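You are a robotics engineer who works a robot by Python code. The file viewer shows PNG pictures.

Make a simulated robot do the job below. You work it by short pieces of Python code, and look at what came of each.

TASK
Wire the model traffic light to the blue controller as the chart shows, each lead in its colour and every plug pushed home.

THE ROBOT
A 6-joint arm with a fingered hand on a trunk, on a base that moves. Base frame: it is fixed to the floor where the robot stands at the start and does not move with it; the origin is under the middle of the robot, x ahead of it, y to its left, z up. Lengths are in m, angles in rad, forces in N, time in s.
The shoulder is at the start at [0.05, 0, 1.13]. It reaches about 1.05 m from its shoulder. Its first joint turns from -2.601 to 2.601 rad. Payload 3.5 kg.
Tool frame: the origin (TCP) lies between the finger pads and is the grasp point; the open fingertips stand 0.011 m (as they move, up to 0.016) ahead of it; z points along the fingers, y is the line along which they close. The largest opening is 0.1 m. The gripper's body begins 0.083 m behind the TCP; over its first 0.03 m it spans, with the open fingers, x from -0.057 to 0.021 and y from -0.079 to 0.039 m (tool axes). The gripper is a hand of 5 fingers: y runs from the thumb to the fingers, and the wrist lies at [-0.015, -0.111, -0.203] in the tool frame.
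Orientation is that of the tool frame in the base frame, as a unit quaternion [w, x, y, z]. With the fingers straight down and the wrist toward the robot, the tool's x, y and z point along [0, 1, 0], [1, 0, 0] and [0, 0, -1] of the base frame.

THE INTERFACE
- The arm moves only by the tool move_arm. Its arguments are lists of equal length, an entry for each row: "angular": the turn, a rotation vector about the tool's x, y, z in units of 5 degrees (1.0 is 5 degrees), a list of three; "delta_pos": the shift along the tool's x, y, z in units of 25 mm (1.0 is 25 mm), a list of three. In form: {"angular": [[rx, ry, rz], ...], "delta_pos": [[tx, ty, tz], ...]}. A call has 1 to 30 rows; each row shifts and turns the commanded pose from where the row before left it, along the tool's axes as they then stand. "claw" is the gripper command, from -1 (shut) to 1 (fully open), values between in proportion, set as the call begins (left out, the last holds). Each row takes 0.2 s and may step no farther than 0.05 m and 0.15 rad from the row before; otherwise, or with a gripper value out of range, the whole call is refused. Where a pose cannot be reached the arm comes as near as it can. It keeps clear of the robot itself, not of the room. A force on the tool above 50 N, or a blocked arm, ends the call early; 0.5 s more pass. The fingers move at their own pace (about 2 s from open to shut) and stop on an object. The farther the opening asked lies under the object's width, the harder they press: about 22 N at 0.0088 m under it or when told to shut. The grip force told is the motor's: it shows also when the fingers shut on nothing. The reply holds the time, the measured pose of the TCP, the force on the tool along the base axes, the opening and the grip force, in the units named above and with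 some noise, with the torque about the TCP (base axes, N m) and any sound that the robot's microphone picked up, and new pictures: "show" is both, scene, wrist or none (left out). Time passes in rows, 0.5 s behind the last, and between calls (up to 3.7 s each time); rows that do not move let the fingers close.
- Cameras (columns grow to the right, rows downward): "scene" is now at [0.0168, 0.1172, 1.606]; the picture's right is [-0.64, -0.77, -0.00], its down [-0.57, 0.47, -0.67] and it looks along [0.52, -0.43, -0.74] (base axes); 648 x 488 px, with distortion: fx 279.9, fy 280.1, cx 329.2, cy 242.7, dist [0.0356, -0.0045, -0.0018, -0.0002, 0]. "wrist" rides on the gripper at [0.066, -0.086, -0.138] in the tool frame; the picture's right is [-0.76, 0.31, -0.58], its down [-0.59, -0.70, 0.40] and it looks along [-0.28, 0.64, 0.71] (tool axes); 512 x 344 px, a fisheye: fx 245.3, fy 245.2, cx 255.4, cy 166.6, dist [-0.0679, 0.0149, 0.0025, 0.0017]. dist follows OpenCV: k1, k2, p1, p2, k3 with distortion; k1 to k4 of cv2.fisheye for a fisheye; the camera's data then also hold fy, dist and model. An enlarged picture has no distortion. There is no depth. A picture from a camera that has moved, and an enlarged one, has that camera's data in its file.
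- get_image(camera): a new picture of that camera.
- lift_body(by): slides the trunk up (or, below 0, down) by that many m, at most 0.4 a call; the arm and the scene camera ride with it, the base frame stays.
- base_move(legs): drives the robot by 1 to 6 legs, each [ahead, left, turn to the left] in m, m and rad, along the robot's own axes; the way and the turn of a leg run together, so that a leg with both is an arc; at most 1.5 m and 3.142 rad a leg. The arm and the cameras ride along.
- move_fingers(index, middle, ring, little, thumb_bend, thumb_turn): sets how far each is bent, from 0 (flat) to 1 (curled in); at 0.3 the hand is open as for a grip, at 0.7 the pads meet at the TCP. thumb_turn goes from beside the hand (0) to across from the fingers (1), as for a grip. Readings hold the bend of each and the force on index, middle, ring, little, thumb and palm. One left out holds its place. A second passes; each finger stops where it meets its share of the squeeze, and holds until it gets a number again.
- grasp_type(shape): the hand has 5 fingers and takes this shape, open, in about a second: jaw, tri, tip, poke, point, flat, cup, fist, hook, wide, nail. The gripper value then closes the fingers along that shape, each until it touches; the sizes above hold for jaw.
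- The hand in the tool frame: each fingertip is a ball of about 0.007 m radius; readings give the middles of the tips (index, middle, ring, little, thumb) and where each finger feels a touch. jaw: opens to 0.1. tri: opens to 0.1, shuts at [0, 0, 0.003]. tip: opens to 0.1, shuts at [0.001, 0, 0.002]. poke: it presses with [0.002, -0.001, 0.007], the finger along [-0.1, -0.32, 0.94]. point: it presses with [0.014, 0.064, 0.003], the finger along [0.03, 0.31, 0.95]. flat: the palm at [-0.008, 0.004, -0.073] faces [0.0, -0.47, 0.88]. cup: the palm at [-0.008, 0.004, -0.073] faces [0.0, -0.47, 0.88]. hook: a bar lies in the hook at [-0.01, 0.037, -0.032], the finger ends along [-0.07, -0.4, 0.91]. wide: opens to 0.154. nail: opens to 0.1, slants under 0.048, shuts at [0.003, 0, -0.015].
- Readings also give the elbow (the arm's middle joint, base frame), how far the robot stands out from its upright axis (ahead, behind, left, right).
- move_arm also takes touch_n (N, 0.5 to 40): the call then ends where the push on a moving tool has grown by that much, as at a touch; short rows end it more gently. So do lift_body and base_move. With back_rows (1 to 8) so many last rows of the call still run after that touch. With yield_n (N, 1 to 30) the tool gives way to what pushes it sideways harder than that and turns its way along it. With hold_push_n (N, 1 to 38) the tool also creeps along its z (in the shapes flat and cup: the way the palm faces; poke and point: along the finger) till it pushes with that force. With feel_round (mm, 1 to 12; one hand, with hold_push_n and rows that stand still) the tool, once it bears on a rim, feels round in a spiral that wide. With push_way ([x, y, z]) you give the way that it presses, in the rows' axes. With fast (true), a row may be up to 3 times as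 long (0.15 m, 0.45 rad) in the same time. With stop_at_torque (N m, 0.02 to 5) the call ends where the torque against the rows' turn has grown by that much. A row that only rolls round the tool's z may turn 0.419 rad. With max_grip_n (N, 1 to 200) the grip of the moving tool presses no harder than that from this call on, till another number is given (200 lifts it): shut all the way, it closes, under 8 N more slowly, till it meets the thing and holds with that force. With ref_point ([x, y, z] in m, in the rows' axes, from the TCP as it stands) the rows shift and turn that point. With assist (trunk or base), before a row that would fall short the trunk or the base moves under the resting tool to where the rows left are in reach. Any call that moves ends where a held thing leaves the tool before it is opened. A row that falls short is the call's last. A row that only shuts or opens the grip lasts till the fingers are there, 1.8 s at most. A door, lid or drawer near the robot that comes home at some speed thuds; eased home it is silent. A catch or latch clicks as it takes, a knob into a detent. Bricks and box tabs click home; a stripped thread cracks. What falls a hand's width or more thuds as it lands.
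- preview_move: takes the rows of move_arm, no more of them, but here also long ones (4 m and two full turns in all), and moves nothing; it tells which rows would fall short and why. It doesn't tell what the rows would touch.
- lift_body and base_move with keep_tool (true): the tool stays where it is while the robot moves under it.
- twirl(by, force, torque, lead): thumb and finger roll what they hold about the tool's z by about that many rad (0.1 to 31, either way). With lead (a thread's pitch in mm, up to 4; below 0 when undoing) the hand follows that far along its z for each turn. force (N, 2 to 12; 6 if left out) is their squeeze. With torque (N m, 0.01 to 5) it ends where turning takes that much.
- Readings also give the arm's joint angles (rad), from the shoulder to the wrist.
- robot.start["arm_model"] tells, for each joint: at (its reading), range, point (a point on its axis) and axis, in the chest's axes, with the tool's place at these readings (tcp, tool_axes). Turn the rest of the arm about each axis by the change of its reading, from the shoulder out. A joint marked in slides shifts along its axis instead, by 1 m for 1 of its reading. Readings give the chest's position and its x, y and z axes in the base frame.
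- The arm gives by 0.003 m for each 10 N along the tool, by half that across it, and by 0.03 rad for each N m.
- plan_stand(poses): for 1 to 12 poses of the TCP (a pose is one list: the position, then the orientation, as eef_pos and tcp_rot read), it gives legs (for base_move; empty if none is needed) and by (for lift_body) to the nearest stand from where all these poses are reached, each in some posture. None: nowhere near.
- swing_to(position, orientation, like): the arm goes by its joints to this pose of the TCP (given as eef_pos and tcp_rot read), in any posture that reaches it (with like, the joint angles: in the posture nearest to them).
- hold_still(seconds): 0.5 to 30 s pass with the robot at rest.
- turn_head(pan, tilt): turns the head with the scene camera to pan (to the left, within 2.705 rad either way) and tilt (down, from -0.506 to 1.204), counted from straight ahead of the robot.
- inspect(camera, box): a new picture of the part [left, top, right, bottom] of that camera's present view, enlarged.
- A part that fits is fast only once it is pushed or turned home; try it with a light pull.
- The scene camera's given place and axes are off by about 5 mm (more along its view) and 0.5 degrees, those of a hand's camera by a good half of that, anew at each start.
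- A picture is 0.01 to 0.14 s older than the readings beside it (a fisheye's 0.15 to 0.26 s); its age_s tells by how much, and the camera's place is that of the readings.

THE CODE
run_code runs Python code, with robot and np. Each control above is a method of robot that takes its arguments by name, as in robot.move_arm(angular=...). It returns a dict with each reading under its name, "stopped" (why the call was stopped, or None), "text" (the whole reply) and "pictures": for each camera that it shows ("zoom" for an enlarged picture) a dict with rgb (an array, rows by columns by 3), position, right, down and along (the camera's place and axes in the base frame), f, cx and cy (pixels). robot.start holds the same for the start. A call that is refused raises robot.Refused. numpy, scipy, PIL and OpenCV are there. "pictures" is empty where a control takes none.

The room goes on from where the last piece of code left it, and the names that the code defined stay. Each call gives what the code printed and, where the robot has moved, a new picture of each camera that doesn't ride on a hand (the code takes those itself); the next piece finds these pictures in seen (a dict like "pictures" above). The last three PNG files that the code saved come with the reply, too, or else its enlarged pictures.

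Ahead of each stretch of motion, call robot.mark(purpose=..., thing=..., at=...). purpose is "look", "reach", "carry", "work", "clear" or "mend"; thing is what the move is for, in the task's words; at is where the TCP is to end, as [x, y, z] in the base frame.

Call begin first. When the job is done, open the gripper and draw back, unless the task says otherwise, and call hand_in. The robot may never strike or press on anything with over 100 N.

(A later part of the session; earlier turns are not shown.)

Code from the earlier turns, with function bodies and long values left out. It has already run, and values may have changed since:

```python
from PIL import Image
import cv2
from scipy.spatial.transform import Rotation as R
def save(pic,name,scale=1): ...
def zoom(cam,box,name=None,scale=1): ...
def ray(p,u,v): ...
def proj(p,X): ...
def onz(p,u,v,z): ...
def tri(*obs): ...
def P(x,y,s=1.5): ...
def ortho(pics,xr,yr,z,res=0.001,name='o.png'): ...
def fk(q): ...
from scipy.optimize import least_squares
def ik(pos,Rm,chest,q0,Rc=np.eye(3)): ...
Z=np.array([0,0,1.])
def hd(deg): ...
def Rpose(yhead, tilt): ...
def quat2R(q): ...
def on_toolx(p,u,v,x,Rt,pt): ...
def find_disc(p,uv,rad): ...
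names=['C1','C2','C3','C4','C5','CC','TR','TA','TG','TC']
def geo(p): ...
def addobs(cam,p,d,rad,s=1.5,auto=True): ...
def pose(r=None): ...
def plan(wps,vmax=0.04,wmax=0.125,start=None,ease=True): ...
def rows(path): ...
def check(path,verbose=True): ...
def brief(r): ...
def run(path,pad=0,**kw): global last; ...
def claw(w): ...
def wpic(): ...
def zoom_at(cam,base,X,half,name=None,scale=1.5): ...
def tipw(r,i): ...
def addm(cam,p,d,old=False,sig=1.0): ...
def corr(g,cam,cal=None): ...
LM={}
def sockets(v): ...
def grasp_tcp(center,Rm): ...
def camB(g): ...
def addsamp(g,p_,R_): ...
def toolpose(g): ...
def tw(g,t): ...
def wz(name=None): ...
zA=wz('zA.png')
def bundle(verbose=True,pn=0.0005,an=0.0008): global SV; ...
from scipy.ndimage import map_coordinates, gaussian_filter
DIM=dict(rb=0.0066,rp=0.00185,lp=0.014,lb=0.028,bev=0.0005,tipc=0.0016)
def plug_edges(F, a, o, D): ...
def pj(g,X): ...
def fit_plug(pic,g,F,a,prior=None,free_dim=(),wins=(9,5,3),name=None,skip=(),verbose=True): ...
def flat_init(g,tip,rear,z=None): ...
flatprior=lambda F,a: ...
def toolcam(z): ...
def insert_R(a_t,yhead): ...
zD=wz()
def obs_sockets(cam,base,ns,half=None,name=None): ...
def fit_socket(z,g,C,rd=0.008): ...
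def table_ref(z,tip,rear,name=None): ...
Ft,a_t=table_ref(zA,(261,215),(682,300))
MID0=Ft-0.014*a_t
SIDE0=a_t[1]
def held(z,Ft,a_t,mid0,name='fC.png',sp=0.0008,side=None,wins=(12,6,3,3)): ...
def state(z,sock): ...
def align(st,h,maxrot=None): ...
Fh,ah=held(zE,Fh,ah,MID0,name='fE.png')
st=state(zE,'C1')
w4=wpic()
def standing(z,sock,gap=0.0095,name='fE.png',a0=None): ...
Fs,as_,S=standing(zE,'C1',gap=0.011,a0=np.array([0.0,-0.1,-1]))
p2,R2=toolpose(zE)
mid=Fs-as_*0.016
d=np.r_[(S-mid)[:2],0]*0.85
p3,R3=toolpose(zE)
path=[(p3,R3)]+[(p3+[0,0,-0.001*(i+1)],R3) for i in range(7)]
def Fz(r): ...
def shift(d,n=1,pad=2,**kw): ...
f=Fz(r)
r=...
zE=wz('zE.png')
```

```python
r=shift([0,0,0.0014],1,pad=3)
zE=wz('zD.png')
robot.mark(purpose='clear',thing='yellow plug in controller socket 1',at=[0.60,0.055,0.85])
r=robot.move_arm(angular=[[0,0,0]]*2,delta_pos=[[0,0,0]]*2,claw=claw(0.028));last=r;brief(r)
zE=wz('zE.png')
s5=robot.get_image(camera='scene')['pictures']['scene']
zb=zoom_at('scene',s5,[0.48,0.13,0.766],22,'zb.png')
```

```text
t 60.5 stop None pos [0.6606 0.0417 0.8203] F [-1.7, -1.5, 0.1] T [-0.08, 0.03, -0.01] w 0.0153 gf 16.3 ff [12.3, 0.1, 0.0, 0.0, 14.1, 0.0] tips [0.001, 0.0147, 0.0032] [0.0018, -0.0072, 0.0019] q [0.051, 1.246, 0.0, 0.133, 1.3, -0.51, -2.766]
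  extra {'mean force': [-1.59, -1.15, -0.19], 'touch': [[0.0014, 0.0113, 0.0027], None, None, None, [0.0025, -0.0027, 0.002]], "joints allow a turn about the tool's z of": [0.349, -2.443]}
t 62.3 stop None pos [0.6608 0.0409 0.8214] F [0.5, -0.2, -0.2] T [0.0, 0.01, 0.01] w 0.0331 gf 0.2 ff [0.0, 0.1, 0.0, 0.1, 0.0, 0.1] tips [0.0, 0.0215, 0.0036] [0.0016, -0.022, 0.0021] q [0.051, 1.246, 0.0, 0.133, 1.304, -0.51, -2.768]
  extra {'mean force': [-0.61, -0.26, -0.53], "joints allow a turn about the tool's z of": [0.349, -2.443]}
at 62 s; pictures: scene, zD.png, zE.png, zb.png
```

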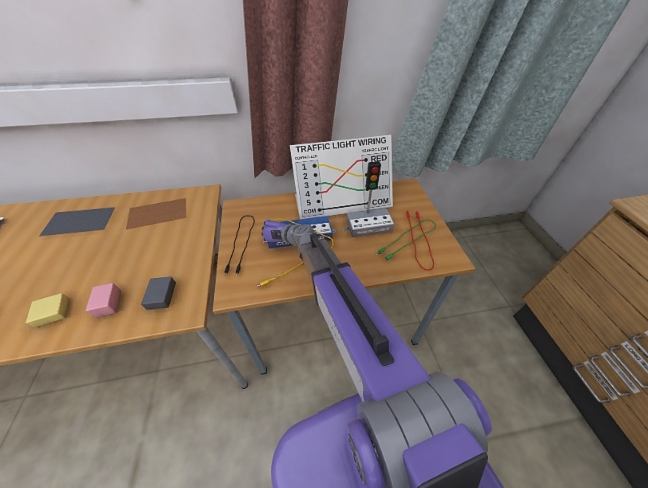

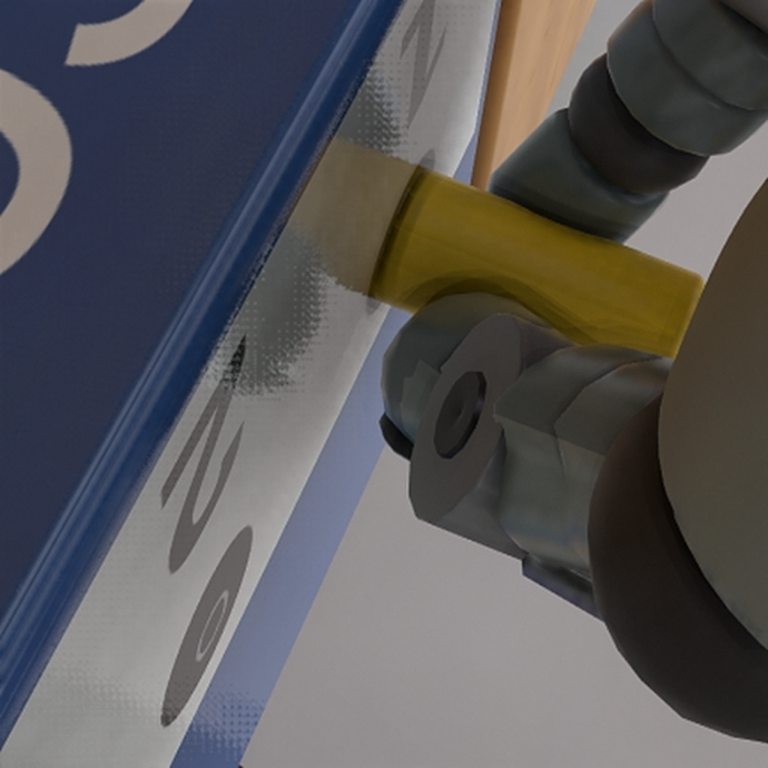

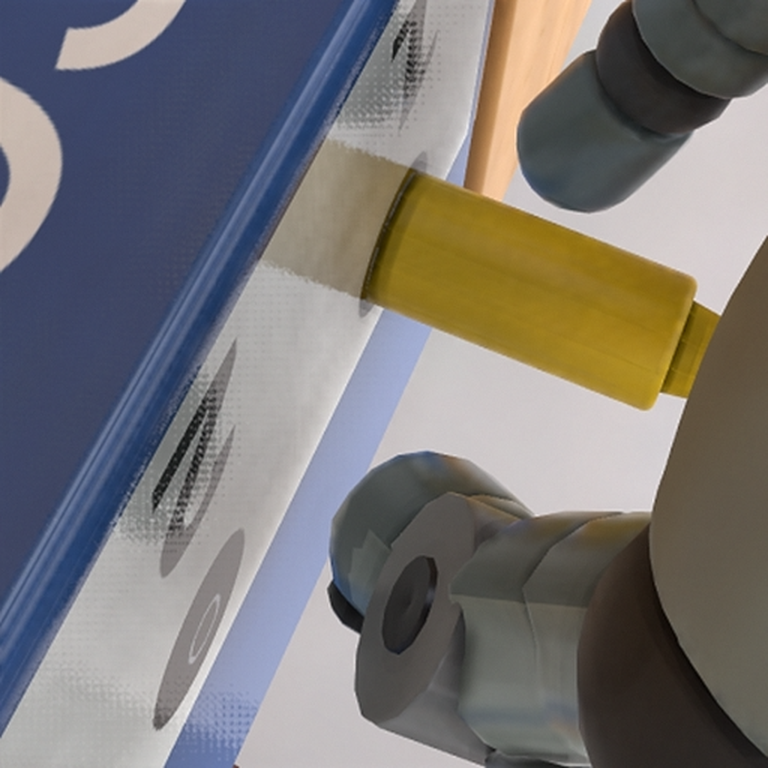

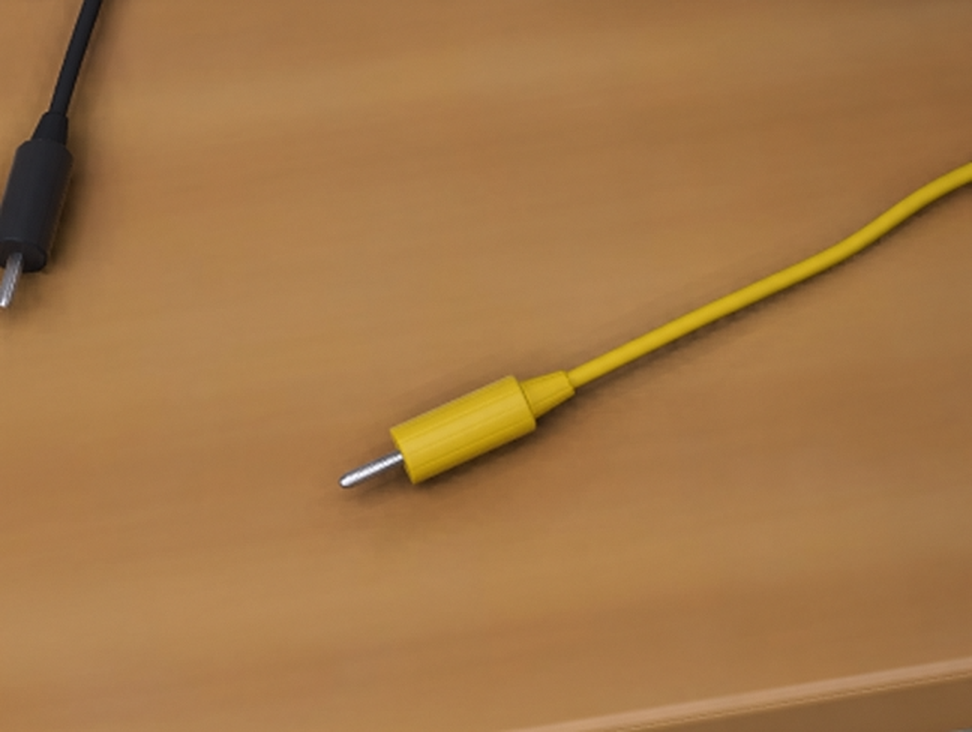

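```python
def lying(z,cam,tip,rear,name=None,fit=True):
    g=corr(geo(z),cam);F,a=flat_init(g,tip,rear)
    if fit: F,a,_=fit_plug(z,g,F,a,flatprior,name=name,wins=(5,3,2) if cam=='scene' else (9,5,3))
    yaw=np.degrees(np.arctan2(a[1],a[0]));print('lying mid',F-0.014*a,'yaw',round(yaw,1));return F,a
MIDT=np.array([-0.0022,0.005,0.0047])
def pick_pose(F,a,tilt=35,roll=3):
    yaw=np.degrees(np.arctan2(a[1],a[0]))
    Rm=R.from_rotvec(np.radians(roll)*hd(yaw)).as_matrix()@Rpose(yaw-90,tilt)
    return F-0.014*hd(yaw)-Rm@MIDT,Rm
F2,a2=lying(zb,'scene',(341,484),(526,402))
pp,Rp=pick_pose(F2,a2);print(pp)
p0,R0=toolpose(zE)
path=plan([(p0+[-0.045,0.008,0.018],R0),([0.55,0.09,0.88],Rpose(50,-22)),(pp+[0.005,-0.005,0.06],Rpose(15,25)),(pp+[0,0,0.016],Rp)],vmax=0.03,start=(p0,R0))
print(check(path)[0])
robot.mark(purpose='reach',thing='yellow lead, second plug',at=pp.tolist())
r=run(path)
r=robot.hold_still(seconds=0.5);last=r
zE=wz('zE.png');addsamp(zE,*pose());print(toolpose(zE)[0]-pp)
s5=robot.get_image(camera='scene')['pictures']['scene']
zb=zoom_at('scene',s5,[0.58,-0.08,0.8],55,'zb.png')
```

```text
fit n 73 of 73 rms 0.48 sd pos [0.0001 0.     0.0001] sd ang [0.19 0.2 ] {}
lying mid [0.4715 0.1357 0.7665] yaw 97.0
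[0.4669 0.1342 0.7719]
rows 20 min [-0.08  1.22  0.    0.03  0.32 -0.87 -2.78] max [ 0.05  1.47  0.    0.13  1.31 -0.48 -0.4 ] maxstep [0.02 0.05 0.   0.03 0.22 0.08 0.32]
True
t 66.8 stop None pos [0.4664 0.1346 0.7873] F [-0.7, 0.1, 0.4] T [-0.04, 0.0, 0.0] w 0.0323 gf 0.0 ff [0.0, 0.0, 0.1, 0.0, 0.0, 0.0] tips [-0.0004, 0.0208, 0.004] [0.0005, -0.0226, 0.0026] q [0.012, 1.222, 0.0, 0.04, 0.841, -0.789, -0.393]
  extra {"joints allow a turn about the tool's z of": [2.618, -2.269]}
[-0.0008 -0.0001  0.0157]
at 67 s; pictures: scene, zE.png, zb.png
```

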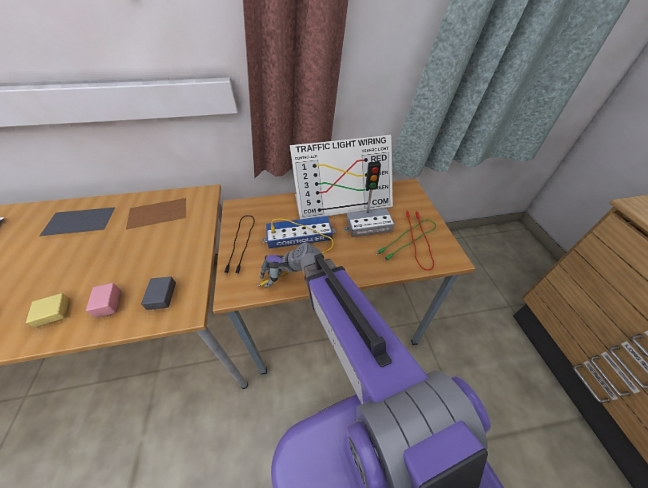

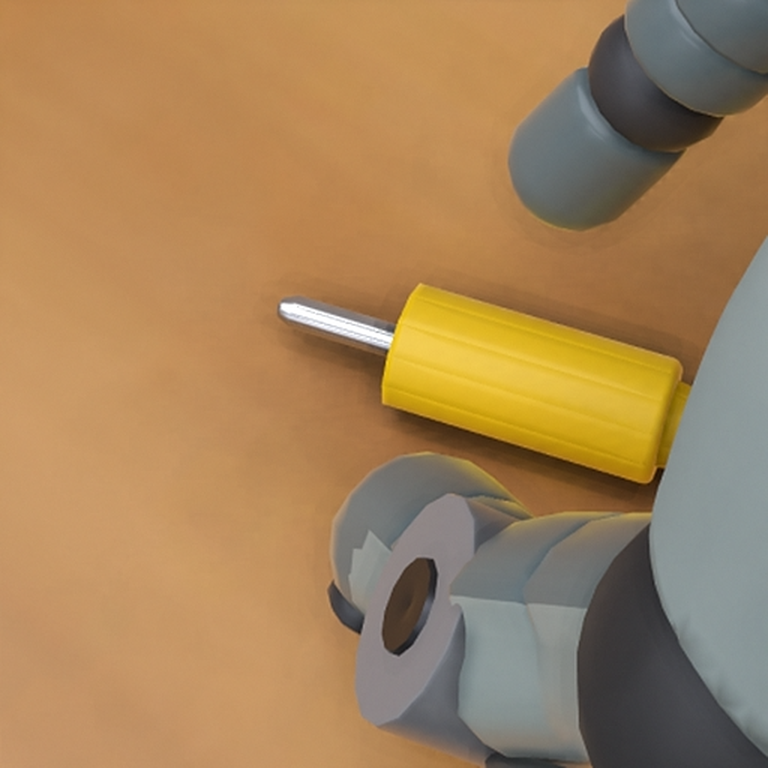

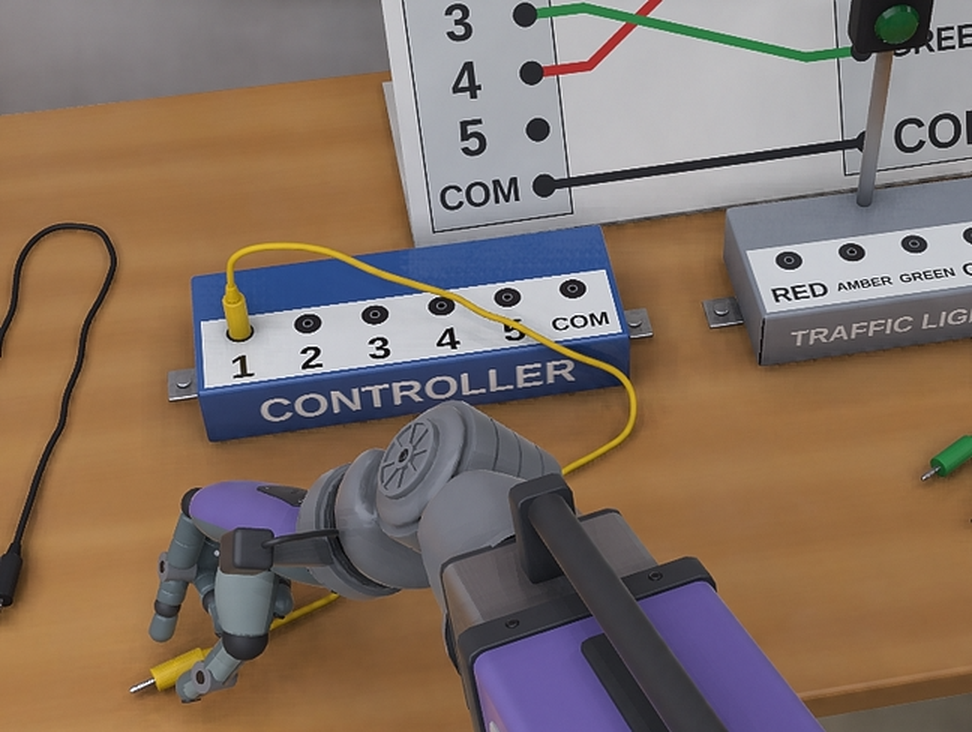

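```python
def pick(z,tip,rear,tilt=35,lift=True):
    global last,Ft,a_t,MID0,SIDE0,Fh,ah,zA
    F,a=lying(z,'wrist',tip,rear);pp,Rp=pick_pose(F,a,tilt);p0,R0=toolpose(z);print('correction',pp-p0,np.degrees(R.from_matrix(Rp@R0.T).as_rotvec()).round(1))
    r=run(plan([(pp+[0,0,0.0015],Rp)],vmax=0.008,start=(p0,R0)))
    down=(pose()[1].T@-Z).tolist()
    r=robot.move_arm(angular=[[0,0,0]]*4,delta_pos=[[0,0,0]]*4,hold_push_n=2.5,push_way=down);last=r;brief(r)
    r=robot.move_arm(angular=[[0,0,0]]*10,delta_pos=[[0,0,0]]*10,claw=-1,max_grip_n=5,hold_push_n=2.5,push_way=down);last=r;brief(r)
    zA=wz();g=corr(geo(zA),'wrist');p_,R_=toolpose(zA);print('tcp',p_,p_-pp)
    ty=(r['fingertips'][0][1]+r['fingertips'][4][1])/2
    m=F-0.014*a;mt=R_.T@(m-p_);m=m+np.r_[R_[:2,1],0]*(ty-mt[1])
    F1,a1,_=fit_plug(zA,g,m+0.014*a,a,flatprior,name='fA.png',wins=(16,9,5,3))
    Ft,a_t=R_.T@(F1-p_),R_.T@a1;MID0=Ft-0.014*a_t;SIDE0=a_t[1];Fh,ah=Ft,a_t;print('mid in tool',MID0,a_t)
    return r
def lift(h=0.02):
    global Fh,ah,last
    p0,R0=pose()
    r=run([(p0,R0)]+[(p0+[0,0,k*h],R0) for k in (0.15,0.4,0.7,1.0)])
    return r
r=pick(zE,(278,308),(672,425))
```

```text
fit n 73 of 73 rms 1.01 sd pos [0.0001 0.     0.0001] sd ang [0.11 0.14] {}
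lying mid [0.4703 0.1352 0.7665] yaw 96.6
correction [-0.0003 -0.0003 -0.0157] [ 0.2 -0.1 -0.5]
t 68.1 stop None pos [0.4682 0.1339 0.774 ] F [-0.2, -0.3, -0.5] T [-0.03, -0.04, 0.01] w 0.0323 gf 0.2 ff [0.0, 0.0, 0.1, 0.1, 0.1, 0.1] tips [-0.0004, 0.0208, 0.004] [0.0005, -0.0226, 0.0026] q [0.014, 1.194, 0.0, 0.045, 0.869, -0.766, -0.422]
  extra {"joints allow a turn about the tool's z of": [2.793, -2.443]}
t 69.1 stop None pos [0.4656 0.1336 0.7725] F [0.1, -0.3, 2.3] T [0.05, -0.07, 0.04] w 0.0323 gf 0.1 ff [2.6, 0.0, 0.0, 0.1, 0.0, 0.0] tips [0.0001, 0.0223, 0.0038] [0.0005, -0.0226, 0.0026] q [0.014, 1.19, 0.0, 0.045, 0.873, -0.763, -0.426]
  extra {'mean force': [0.17, -0.24, 0.75], 'touch': [[-0.0045, 0.0249, 0.0099], None, None, None, None], "joints allow a turn about the tool's z of": [2.793, -2.443]}
t 72.1 stop None pos [0.4665 0.1334 0.7721] F [1.0, -0.5, 2.3] T [-0.02, -0.02, -0.04] w 0.0095 gf 3.2 ff [3.7, 0.0, 0.0, 0.0, 3.8, 0.1] tips [0.001, 0.0147, 0.003] [0.0003, -0.0079, 0.0031] q [0.014, 1.19, 0.0, 0.045, 0.871, -0.763, -0.426]
  extra {'mean force': [0.1, -0.22, 2.39], 'touch': [[-0.0012, 0.0107, 0.0042], None, None, None, [-0.001, -0.0049, 0.0055]], "joints allow a turn about the tool's z of": [2.793, -2.443]}
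tcp [0.4666 0.134  0.7723] [0.0009 0.0002 0.0004]
fit n 54 of 73 rms 0.99 sd pos [0.0001 0.     0.0001] sd ang [0.13 0.17] {}
mid in tool [-0.0025  0.0037  0.0051] [ 0.8133 -0.0737  0.5772]
at 72 s; pictures: scene, fA.png
```

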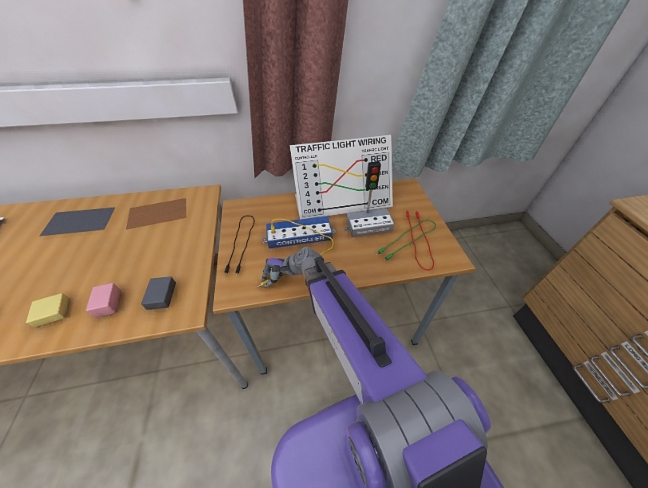

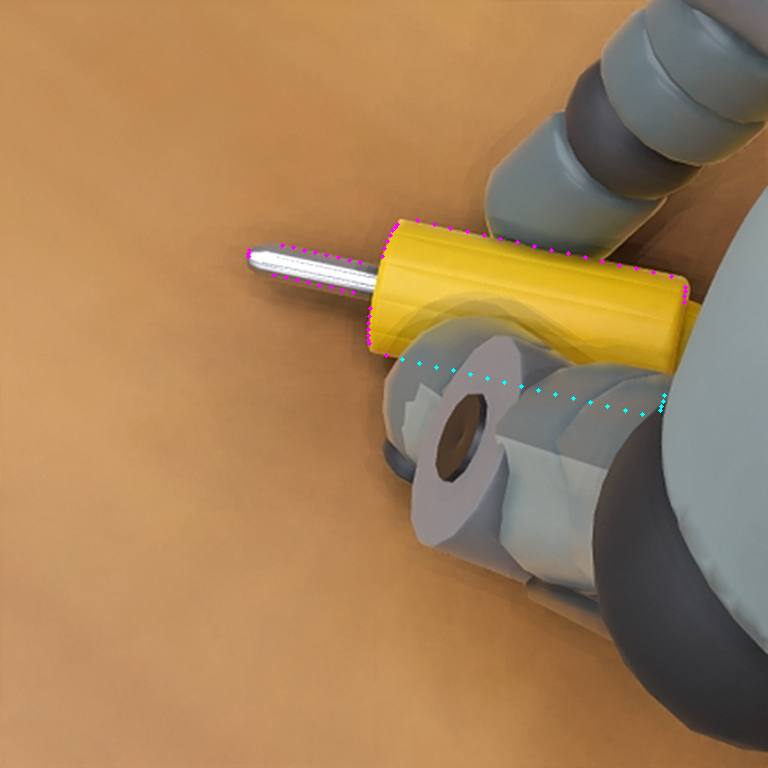

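```python
robot.mark(purpose='carry',thing='yellow lead, second plug to traffic light AMBER',at=[0.578,-0.328,0.84])
p0,R0=pose()
r=run([(p0,R0)]+[(p0+[0,0,h],R0) for h in (0.003,0.008,0.015,0.025)],max_grip_n=10)
zC=wz();Fh,ah=held(zC,Fh,ah,MID0,name='fC.png')
def hover_pose(sock,h,yhead=78,dtilt=-3):
    a_=R.from_rotvec([0,np.radians(-dtilt),0]).apply(ah);mid=Fh-0.014*ah
    Ri=insert_R(a_,yhead);return LM[sock]+[0,0,h]-Ri@(mid+0.028*a_),Ri
hv=hover_pose('TA',0.018)
path=plan([([0.475,0.06,0.86],Rpose(3,25)),([0.47,-0.12,0.885],Rpose(12,3)),([0.43,-0.30,0.89],Rpose(35,-22)),([0.50,-0.335,0.885],Rpose(62,-46)),hv],vmax=0.035,wmax=0.11)
print(check(path)[0])
```

```text
t 73.4 stop None pos [0.4668 0.1346 0.7958] F [0.1, 0.3, 0.2] T [-0.01, 0.01, -0.01] w 0.009 gf 4.7 ff [3.5, 0.0, 0.0, 0.0, 3.4, 0.0] tips [0.001, 0.0147, 0.003] [0.0003, -0.0079, 0.0031] q [0.012, 1.236, 0.0, 0.037, 0.834, -0.792, -0.374]
  extra {'touch': [[-0.0001, 0.01, 0.0046], None, None, None, [0.0002, -0.0026, 0.0046]], "joints allow a turn about the tool's z of": [2.618, -2.269]}
fit n 54 of 73 rms 0.82 sd pos [0.0002 0.0002 0.0003] sd ang [0.16 0.58] {}
held F [0.0083 0.003  0.0144] tilt 33.7 side -4.1 tip [0.0199 0.002  0.0221] mid [-0.0033  0.004   0.0066]
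rows 25 min [ 0.01  1.23  0.    0.01  0.44 -1.16 -2.87] max [ 0.71  1.49  0.    0.19  1.27 -0.79 -0.29] maxstep [0.06 0.06 0.   0.03 0.09 0.04 0.16]
True
at 73 s; pictures: scene, fC.png
```

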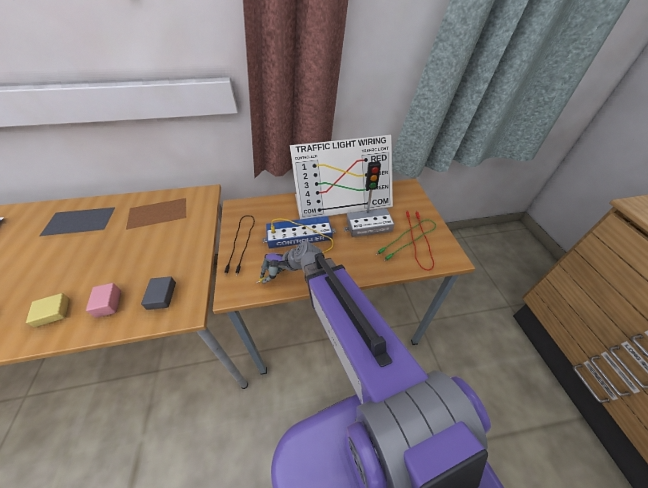

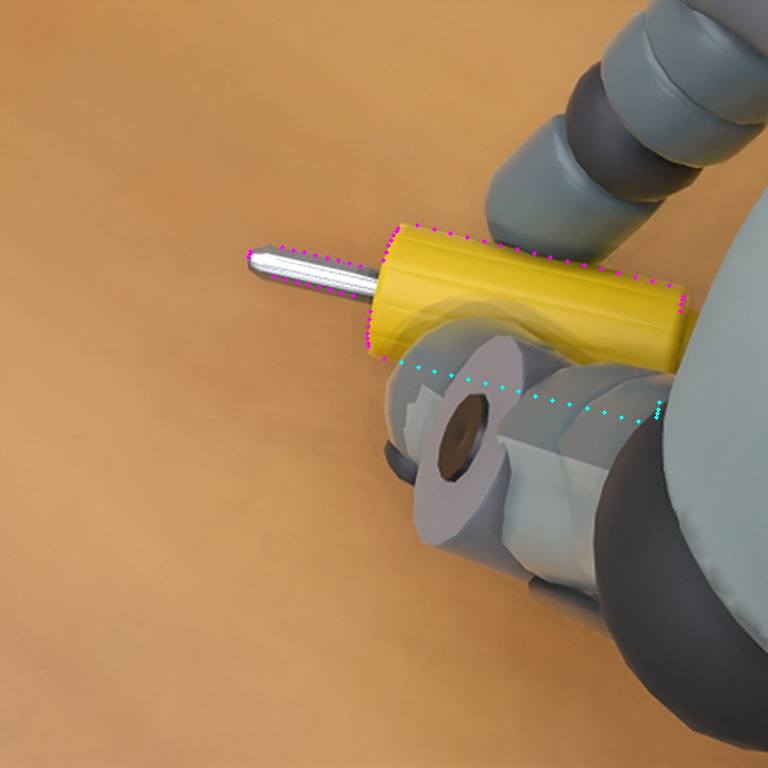

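```python
ch=np.array(last['chest position']);q0=np.array([0.6,1.3,0,0.15,1.2,-0.8,-2.7])
for sock in('TA','TC','CC','C3'):
  for yh in (45,55,65,78,90):
    out=[]
    for tl in (-55,-63,-70):
        Rm=Rpose(yh,tl);q=ik(LM[sock]+[0,0,0.016],Rm,ch,q0);out.append(q[[3,4,5,6]].round(2))
    print(sock,yh,*out)
```

```text
TA 45 [ 0.13  1.11 -0.48 -2.47] [ 0.12  1.44 -0.41 -2.86] [ 0.12  1.79 -0.39 -3.27]
TA 55 [ 0.14  1.18 -0.68 -2.62] [ 0.13  1.4  -0.62 -2.91] [ 0.13  1.63 -0.61 -3.19]
TA 65 [ 0.16  1.18 -0.87 -2.72] [ 0.15  1.36 -0.83 -2.96] [ 0.15  1.53 -0.82 -3.17]
TA 78 [ 0.2   1.17 -1.12 -2.83] [ 0.19  1.31 -1.09 -3.01] [ 0.19  1.43 -1.09 -3.18]
TA 90 [ 0.23  1.13 -1.33 -2.91] [ 0.23  1.25 -1.31 -3.06] [ 0.22  1.36 -1.31 -3.2 ]
TC 45 [ 0.16  1.14 -0.59 -2.55] [ 0.15  1.4  -0.53 -2.87] [ 0.14  1.66 -0.51 -3.19]
TC 55 [ 0.17  1.18 -0.79 -2.67] [ 0.17  1.37 -0.74 -2.92] [ 0.16  1.56 -0.73 -3.16]
TC 65 [ 0.2   1.17 -0.98 -2.76] [ 0.19  1.33 -0.94 -2.97] [ 0.19  1.48 -0.93 -3.16]
TC 78 [ 0.23  1.15 -1.22 -2.86] [ 0.23  1.28 -1.19 -3.02] [ 0.22  1.4  -1.19 -3.17]
TC 90 [ 0.27  1.12 -1.42 -2.94] [ 0.27  1.23 -1.41 -3.08] [ 0.26  1.33 -1.41 -3.2 ]
CC 45 [ 0.1   0.76 -0.23 -2.  ] [ 0.1   1.47 -0.11 -2.78] [ 0.1   2.59 -0.15 -3.97]
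CC 55 [ 0.11  1.09 -0.41 -2.42] [ 0.1   1.47 -0.34 -2.88] [ 0.1   1.9  -0.33 -3.36]
CC 65 [ 0.12  1.18 -0.61 -2.6 ] [ 0.11  1.43 -0.56 -2.92] [ 0.11  1.69 -0.55 -3.23]
CC 78 [ 0.14  1.19 -0.87 -2.74] [ 0.14  1.37 -0.83 -2.97] [ 0.13  1.54 -0.82 -3.19]
CC 90 [ 0.17  1.17 -1.1  -2.83] [ 0.17  1.31 -1.07 -3.02] [ 0.16  1.44 -1.07 -3.19]
C3 45 [ 0.11 -0.2  -0.17 -0.95] [ 0.11  4.91 -0.1  -6.15] [ 0.11  0.88  0.18 -2.19]
C3 55 [ 0.11  0.8  -0.24 -2.04] [ 0.11  1.43 -0.13 -2.75] [ 0.1   2.45 -0.15 -3.84]
C3 65 [ 0.12  1.09 -0.43 -2.43] [ 0.11  1.45 -0.35 -2.86] [ 0.11  1.86 -0.35 -3.33]
C3 78 [ 0.13  1.18 -0.69 -2.64] [ 0.13  1.41 -0.64 -2.93] [ 0.12  1.63 -0.63 -3.2 ]
C3 90 [ 0.16  1.19 -0.92 -2.75] [ 0.15  1.35 -0.89 -2.97] [ 0.15  1.51 -0.88 -3.18]
at 73 s; pictures: none, as the robot has not moved
```

```python
hv=hover_pose('TA',0.018,yhead=65)
path=plan([([0.475,0.06,0.86],Rpose(3,25)),([0.47,-0.12,0.885],Rpose(12,3)),([0.43,-0.30,0.89],Rpose(32,-22)),([0.50,-0.325,0.885],Rpose(54,-46)),hv],vmax=0.035,wmax=0.11)
ok,Q=check(path);assert ok
r=run(path)
def look_hover(sock,others=(),name='fD.png'):
    global last,Fh,ah,w4,zD,st
    r=robot.hold_still(seconds=0.5);last=r;brief(r)
    w4=wpic();save(w4,'w4.png',2);addsamp(w4,*pose())
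    if others: obs_sockets('wrist',w4,others);bundle(1)
    zD=wz();Fh,ah=held(zD,Fh,ah,MID0,name=name,wins=(16,9,5,3));st=state(zD,sock)
look_hover('TA',['TR','TA','TG','TC'])
s4=robot.get_image(camera='scene')['pictures']['scene']
zb=zoom_at('scene',s4,[0.55,-0.15,0.8],60,'zb.png')
```

```text
rows 24 min [ 0.01  1.23  0.    0.01  0.44 -0.99 -2.8 ] max [ 0.67  1.49  0.    0.15  1.31 -0.79 -0.29] maxstep [0.06 0.06 0.   0.03 0.13 0.04 0.17]
t 79.3 stop None pos [ 0.5757 -0.3233  0.8505] F [0.3, 0.9, -1.0] T [0.0, -0.01, 0.0] w 0.0071 gf 4.6 ff [3.4, 0.1, 0.0, 0.1, 3.5, 0.0] tips [0.0015, 0.0135, 0.0024] [0.0022, -0.0083, 0.0031] q [0.642, 1.295, 0.0, 0.147, 1.314, -0.899, -2.806]
  extra {'touch': [[0.0004, 0.0084, 0.0054], None, None, None, [0.0004, -0.0028, 0.0051]], "joints allow a turn about the tool's z of": [1.396, -1.047]}
t 79.8 stop None pos [ 0.5754 -0.323   0.8506] F [0.2, 1.7, 0.6] T [-0.01, 0.01, -0.02] w 0.007 gf 4.9 ff [3.3, 0.0, 0.0, 0.0, 3.5, 0.1] tips [0.0015, 0.0135, 0.0024] [0.0022, -0.0083, 0.0031] q [0.642, 1.295, 0.0, 0.145, 1.314, -0.899, -2.806]
  extra {'mean force': [0.12, 0.15, -0.61], 'touch': [[-0.0005, 0.0089, 0.0056], None, None, None, [0.0014, -0.0021, 0.0052]]}
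TR [271.7 260.6] [270.15 256.52   8.13  60.     0.05]
TA [279.7 243.3] [278.96 238.67   8.13  60.     0.02]
TG [292.1 219.9] [291.96 214.84   8.05  60.     0.04]
TC [306.9 197. ] [307.35 191.58   8.02  60.     0.04]
cost 31.8 cal [-0.0015  0.0017  0.0063  0.0067 -0.     -0.0019] [-0.0001  0.0031  0.0008  0.0072 -0.0029  0.0035] 
sd [0.0025 0.0019 0.0007 0.002  0.0023 0.001  0.0006 0.0005 0.0007 0.0014
 0.0021 0.0016 0.0007 0.0004 0.0021 0.0008 0.0004 0.0031 0.0005 0.0001] 
SV [ 0.6408 -0.0532 -1.7812  0.579  -0.3415 -1.7807  0.8052  0.0401] [-102.054  -102.0244] rms 0.27 worst [('scene', 'i2', array([0.2, 0.9])), ('scene', 'i1', array([0.2, 0.9])), ('wrist', 'k2', array([ 0.7, -0.2])), ('wrist', 'C1', array([-0.2,  0.7])), ('wrist', 'i4', array([-0.1, -0.6])), ('scene', 'g1', array([-0.1, -0.6]))]
fit n 32 of 73 rms 0.81 sd pos [0.0002 0.0002 0.0003] sd ang [0.21 0.85] {}
held F [0.0099 0.0011 0.0119] tilt 27.6 side -2.9 tip [0.0223 0.0004 0.0184] mid [-0.0025  0.0018  0.0055]
socket seen shift [-0.0953  0.327  -0.2074] [ 8.15 60.    0.01]
tip-socket mm [-2.38 -1.03 17.04] axis lean deg [-2.1  2.4] tcp [ 0.5755 -0.3229  0.8505]
at 80 s; pictures: scene, w4.png, fD.png, zb.png
```

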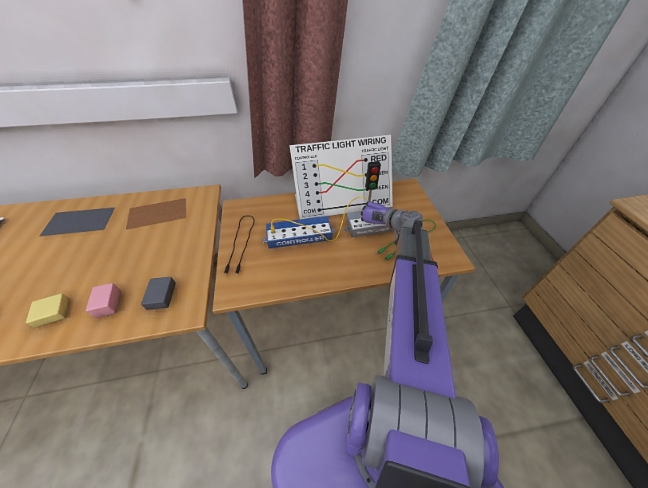

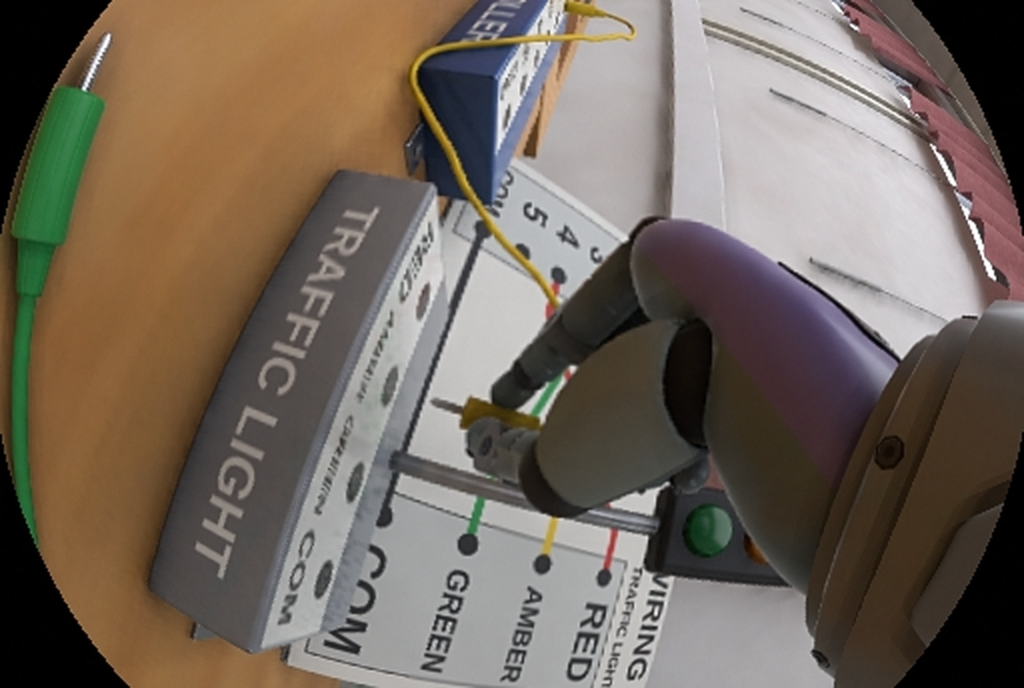

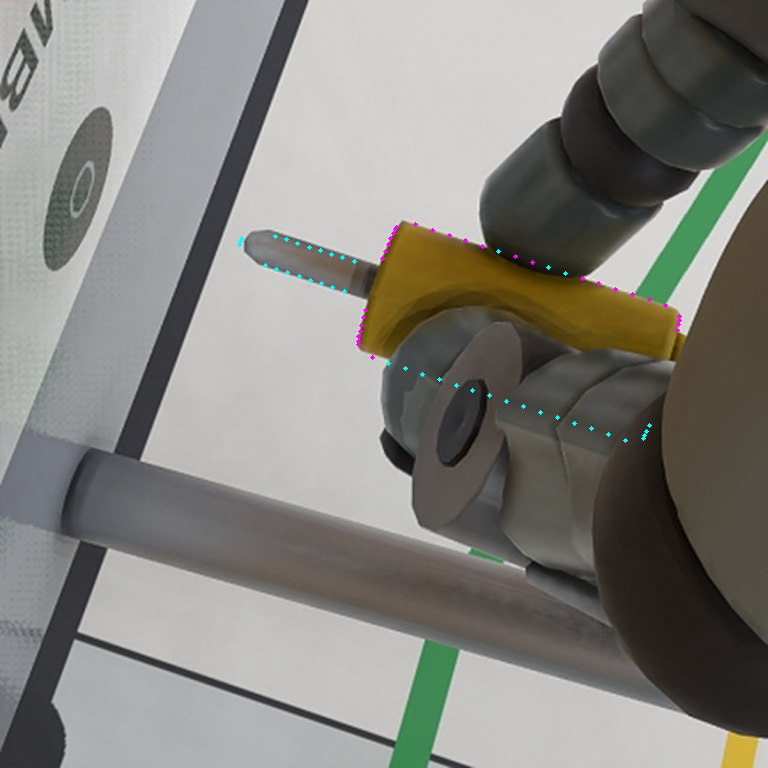

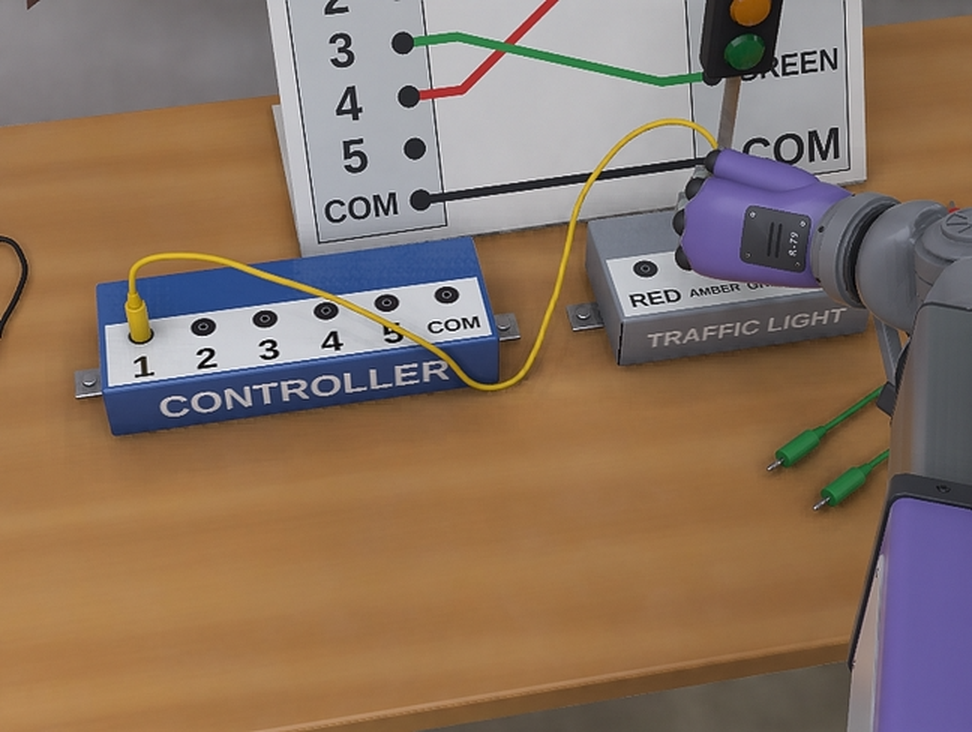

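```python
import inspect as _insp
def fit_plug(pic,g,F,a,prior=None,free_dim=(),wins=(9,5,3),name=None,skip=(),verbose=True):
    im=gaussian_filter(pic['rgb'].astype(np.float32),(0.6,0.6,0));D=dict(DIM);F=np.array(F,float);a=np.array(a,float)/np.linalg.norm(a)
    def samp(P_): return np.stack([map_coordinates(im[...,k],[P_[...,1],P_[...,0]],order=1,mode='nearest') for k in range(3)],-1)
    for win in wins:
        E,N,T=plug_edges(F,a,g['position'],D);uv=pj(g,E);nn=pj(g,E+1e-4*N)-uv;nn/=np.linalg.norm(nn,axis=1,keepdims=True)
        ts=np.arange(-win-1,win+1.01,0.25);M=np.zeros_like(uv);ok=np.zeros(len(uv),bool)
        ins=samp(uv-nn*(win+3));isb=np.array([t[0] in 'bfr' for t in T])
        ch=(ins+8)/(ins+8).sum(1,keepdims=True);ref=np.median(ch[np.array([t[0] in'f' for t in T])],0)
        for i in range(len(uv)):
            if T[i] in skip or not(3<uv[i,0]<im.shape[1]-4 and 3<uv[i,1]<im.shape[0]-4): continue
            if isb[i] and np.abs(ch[i]-ref).max()>0.075: continue
            pr=samp(uv[i]+ts[:,None]*nn[i]);tt=ts[3:-3]
            gr=np.linalg.norm(pr[6:]-pr[:-6],axis=1)
            if T[i][0] in 'pt':
                pc=pr/pr.sum(1,keepdims=True)*400;gc=np.linalg.norm(pc[6:]-pc[:-6],axis=1)
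                if gc.max()>14: gr=gc
            j=np.argmax(gr*(1-0.25*(tt/win)**2))
            if gr[j]<10: continue
            m=(np.abs(tt-tt[j])<=1.0);wgt=np.maximum(gr[m]-0.6*gr[j],0)
            M[i]=uv[i]+nn[i]*(tt[m]@wgt/wgt.sum());ok[i]=True
        b1=np.cross(a,g['along']);b1/=np.linalg.norm(b1);b2=np.cross(a,b1);F0,a0=F.copy(),a.copy()
        def un(x):
            aa=a0+x[3]*b1*30+x[4]*b2*30;return F0+x[:3],aa/np.linalg.norm(aa)
        sg=np.array([1.0 if t[0] in 'pt' else (1.0 if t[0] in 'fr' else 0.6) for t in T])
        def f(x):
            F_,a_=un(x);e=plug_edges(F_,a_,g['position'],D)[0]
            r_=(((pj(g,e)-M)*nn).sum(1)/sg)[ok];r_=np.sign(r_)*np.sqrt(2*np.log1p(r_**2/2))
            return np.r_[r_,prior(F_,a_) if prior else []]
        s=least_squares(f,np.zeros(5),x_scale=1e-4,method='trf',jac='3-point');F,a=un(s.x)
    if name:
        sc=1.5;out=cv2.resize(pic['rgb'],None,fx=sc,fy=sc,interpolation=cv2.INTER_CUBIC)
        E=plug_edges(F,a,g['position'],D)[0]
        for q,m_,k in zip(pj(g,E),M,ok):
            cv2.circle(out,tuple(np.round((q+.5)*sc-.5).astype(int).tolist()),2,(255,0,255) if k else (0,255,255),-1)
        Image.fromarray(out).save(name)
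    if verbose: print('fit n',ok.sum(),'of',len(ok),'rms',np.sqrt(np.mean(s.fun**2)).round(2))
    return F,a,D
DIM.update(rp=0.00155)
Fh,ah=held(zD,Fh,ah,MID0,name=None,wins=(6,3,3));st=state(zD,'TA')
def approach(st,h,sock):
    global last,zE,Fh,ah
    p_,R_,tip,aw,S=st;ch=np.array(last['chest position']);Rc=np.array(last['chest axes']).T
    for k in (1,0.8,0.6,0.4,0.2,0,-0.3):
        Rn=R.from_rotvec(k*np.cross(aw,-Z)).as_matrix()@R_;pn=S+[0,0,h]-Rn@(Fh+0.014*ah)
        q=ik(pn+[0.004,0,-0.022],Rn,ch,last['joint angles'],Rc)
        if abs(q[6])<2.97 and abs(q[4])<2.83: break
    print('k',k,'q at home',q)
    path=plan([(pn,Rn)],vmax=0.008,wmax=0.04,start=(p_,R_))
    r=run(path,pad=1);r=robot.hold_still(seconds=0.5);last=r
    zE=wz();addsamp(zE,*pose());Fh,ah=held(zE,Fh,ah,MID0,name='fE.png');return state(zE,sock)
st=approach(st,0.003,'TA')
```

```text
fit n 53 of 73 rms 0.95
held F [0.0095 0.0016 0.0125] tilt 28.7 side -2.0 tip [0.0218 0.0011 0.0193] mid [-0.0027  0.002   0.0058]
socket seen shift [-0.0953  0.327  -0.2074] [ 8.15 60.    0.01]
tip-socket mm [-1.2  -0.82 17.05] axis lean deg [-0.7  2.7] tcp [ 0.5755 -0.3229  0.8505]
k 1 q at home [ 0.6294  1.2348  0.      0.1543  1.3651 -0.8551 -2.9261]
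t 80.7 stop None pos [ 0.5758 -0.3216  0.8374] F [-0.5, 0.9, -0.5] T [0.0, 0.03, -0.02] w 0.007 gf 3.9 ff [3.3, 0.0, 0.0, 0.1, 3.5, 0.0] tips [0.0015, 0.0135, 0.0024] [0.0022, -0.0083, 0.0031] q [0.635, 1.272, 0.0, 0.147, 1.33, -0.876, -2.875]
  extra {'touch': [[0.0002, 0.0086, 0.0059], None, None, None, [0.0009, -0.0025, 0.0048]], "joints allow a turn about the tool's z of": [1.396, -0.873]}
fit n 52 of 73 rms 0.96
held F [0.0096 0.0016 0.0126] tilt 28.4 side -1.8 tip [0.0219 0.0011 0.0193] mid [-0.0027  0.002   0.0059]
socket seen shift [-0.0522 -1.0042 -0.692 ] [ 8.24 60.    0.2 ]
tip-socket mm [-1.12  0.11  3.46] axis lean deg [-0.4  0.6] tcp [ 0.5754 -0.3222  0.8365]
at 81 s; pictures: scene, fE.png
```

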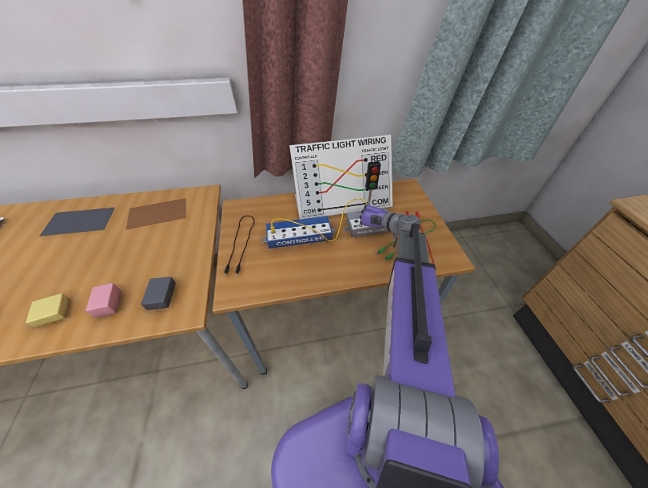

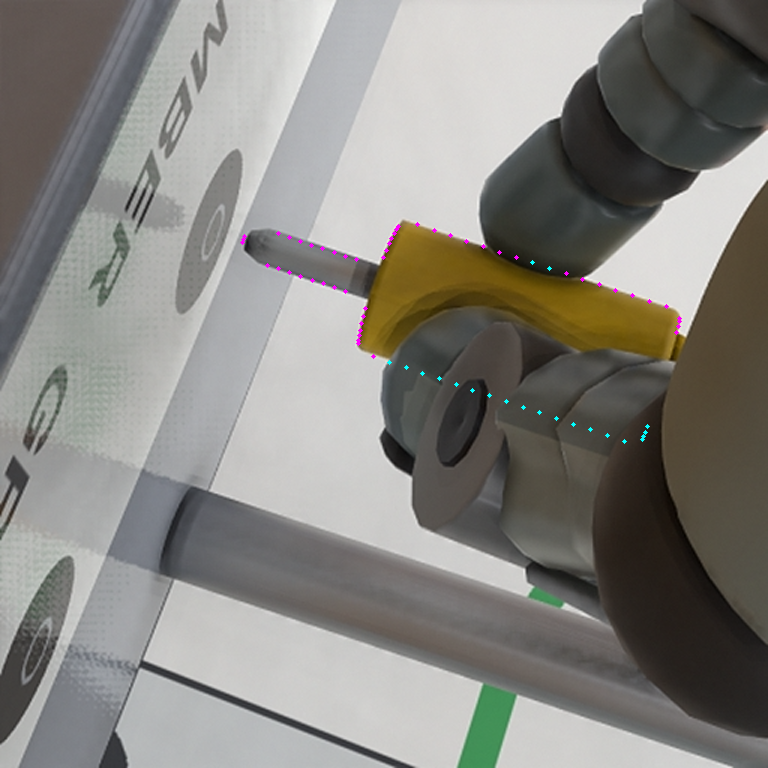

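```python
USED={'C1'}
def localize(sock,verbose=True):
    base=wpic();gb=corr(geo(base),'wrist');ns=[n for n in (names[:6] if sock[0]=='C' else names[6:]) if n not in USED];ob=[]
    for n in ns:
        uv=proj(gb,LM[n])[0]
        if not(10<uv[0]<500 and 12<uv[1]<332): continue
        z=zoom_at('wrist',corr(base,'wrist'),LM[n],42);g=corr(geo(z),'wrist');f=fit_socket(z,g,LM[n])
        if f is None or f[3]<42 or abs(f[2]-8.15)>0.5 or f[4]>0.45: 
            if verbose: print(n,'skip',None if f is None else np.round(f,2))
            continue
        ob.append((n,g,np.array(f[:2])))
    def f(x):
        out=[]
        for n,g,uv in ob:
            X=g['position']+R.from_rotvec(x[3:]).apply(LM[n]+x[:3]-g['position']);out+=list((pj(g,X)[0]-uv)/(0.5 if n==sock else 0.9))
        return np.r_[out,x[:3]/0.0008,x[3:]/0.0012]
    s=least_squares(f,np.zeros(6),x_scale=1e-3);x=s.x
    S=gb['position']+R.from_rotvec(x[3:]).apply(LM[sock]+x[:3]-gb['position'])
    if verbose: print('localize',[o[0] for o in ob],'shift mm',((S-LM[sock])*1000).round(2),'res',s.fun[:-6].round(1))
    return S
def state(z,sock):
    p_,R_=toolpose(z);tip=p_+R_@(Fh+0.014*ah);aw=R_@ah;S=localize(sock)
    print('tip-socket mm',((tip-S)*1000).round(2),'axis lean deg',np.degrees(aw[:2]).round(1),'tcp',p_)
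    return p_,R_,tip,aw,S
st=state(zE,'TA')
Image.fromarray(zE['rgb'][110:200,80:220]).resize((980,630),Image.BICUBIC).save('big.png')
```

```text
localize ['TR', 'TA', 'TG', 'TC'] shift mm [-0.71 -1.09 -0.53] res [ 0.2  0.2 -0.3 -0.   0.5 -0.2  0.  -0.1]
tip-socket mm [-0.46  0.19  3.29] axis lean deg [-0.4  0.6] tcp [ 0.5754 -0.3222  0.8365]
at 81 s; pictures: big.png
```

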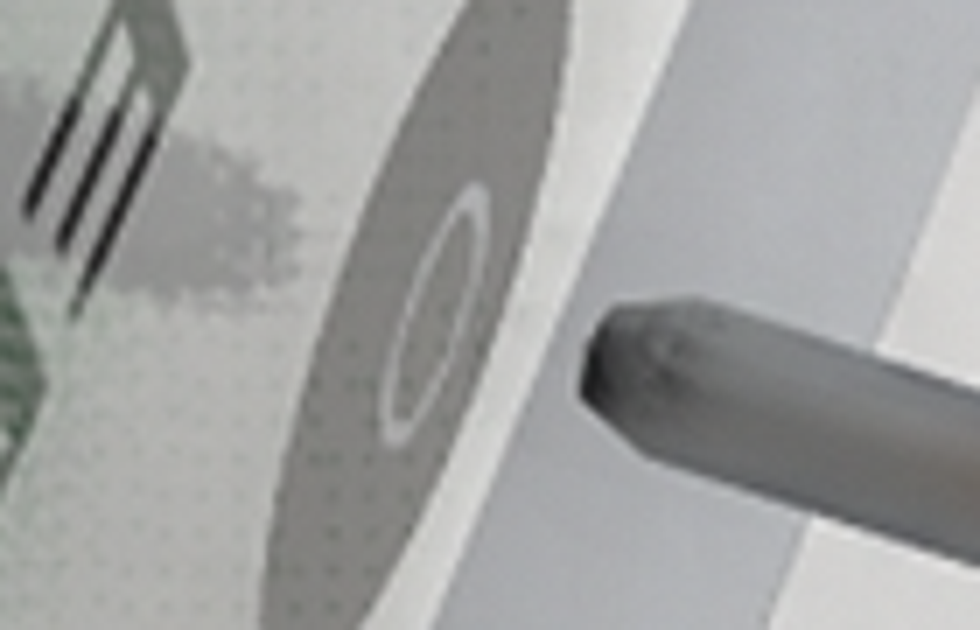

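```python
def seat(st,sock,what):
    global last,zE
    p_,R_,tip,aw,S=st
    robot.mark(purpose='work',thing=what,at=(p_+(S-tip)-[0,0,0.014]).tolist())
    dxy=np.r_[(S-tip)[:2],0];h=tip[2]-S[2];n=int(round((h+0.0062)/0.0012))
    path=[(p_,R_)]+[(p_+dxy+[0,0,-0.0012*(i+1)],R_) for i in range(n)]
    r=run(path,touch_n=3.5)
    r=robot.hold_still(seconds=0.5);last=r;brief(r)
    zE=wz();print('moved',(toolpose(zE)[0]-p_)*1000)
    return standing(zE,sock)
def standing(z,sock,name='fE.png',own=False,init=None):
    g=corr(geo(z),'wrist');S=localize(sock);p_,R_=toolpose(z)
    F,a=init if init else (p_+R_@Fh,R_@ah)
    mid0=F-0.014*a;v=mid0-g['position'];v/=np.linalg.norm(v)
    def pr(F,a):
        X=F+a*(S[2]-F[2])/a[2];return np.r_[(X-S)[:2]/0.0006,a[:2]/0.08]
    F,a,_=fit_plug(z,g,F,a,pr,name=name,skip=('t',),wins=(16,9,5,3))
    X=F+a*(S[2]-F[2])/a[2]
    print('gap mm',round((F[2]-S[2])*1000,2),'top leans deg',np.degrees(-a[:2]).round(1),'foot off',((X-S)*1000).round(2),'mid in tool',R_.T@(F-0.014*a-p_));return F,a,S
Fs,as_,S=seat(st,'TA','push yellow plug into traffic light AMBER')
```

```text
t 83.4 stop None pos [ 0.5751 -0.3203  0.8274] F [-1.3, -0.7, 0.3] T [-0.01, 0.0, 0.03] w 0.0052 gf 4.0 ff [2.2, 0.1, 0.0, 0.1, 2.7, 0.0] tips [0.0012, 0.0088, 0.0017] [0.0032, -0.0033, 0.0008] q [0.634, 1.257, 0.0, 0.15, 1.342, -0.871, -2.892]
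  extra {'touch': [[-0.0001, 0.0065, 0.0055], None, None, None, [-0.0002, 0.0, 0.0078]], "joints allow a turn about the tool's z of": [1.396, -0.873]}
t 83.9 stop None pos [ 0.5751 -0.3203  0.8272] F [-1.3, -0.3, 1.4] T [0.03, 0.0, -0.02] w 0.0049 gf 5.9 ff [0.1, 0.0, 0.0, 0.0, 3.3, 0.0] tips [0.0012, 0.0088, 0.0017] [0.0015, -0.0028, 0.0022] q [0.634, 1.257, 0.0, 0.15, 1.342, -0.871, -2.894]
  extra {'mean force': [-1.84, 0.2, 1.18], 'touch': [None, None, None, None, [0.0006, 0.0023, 0.0061]]}
moved [ 0.8938  2.709  -8.1054]
localize ['TR', 'TA', 'TG', 'TC'] shift mm [0.1  0.75 0.72] res [-0.1 -0.2 -0.   0.2  0.1 -0.1 -0.1 -0. ]
fit n 48 of 73 rms 1.29
gap mm 8.16 top leans deg [-5.4 -1.8] foot off [-0.76 -0.32  0.  ] mid in tool [-0.0021 -0.0008  0.0044]
at 84 s; pictures: scene, fE.png
```

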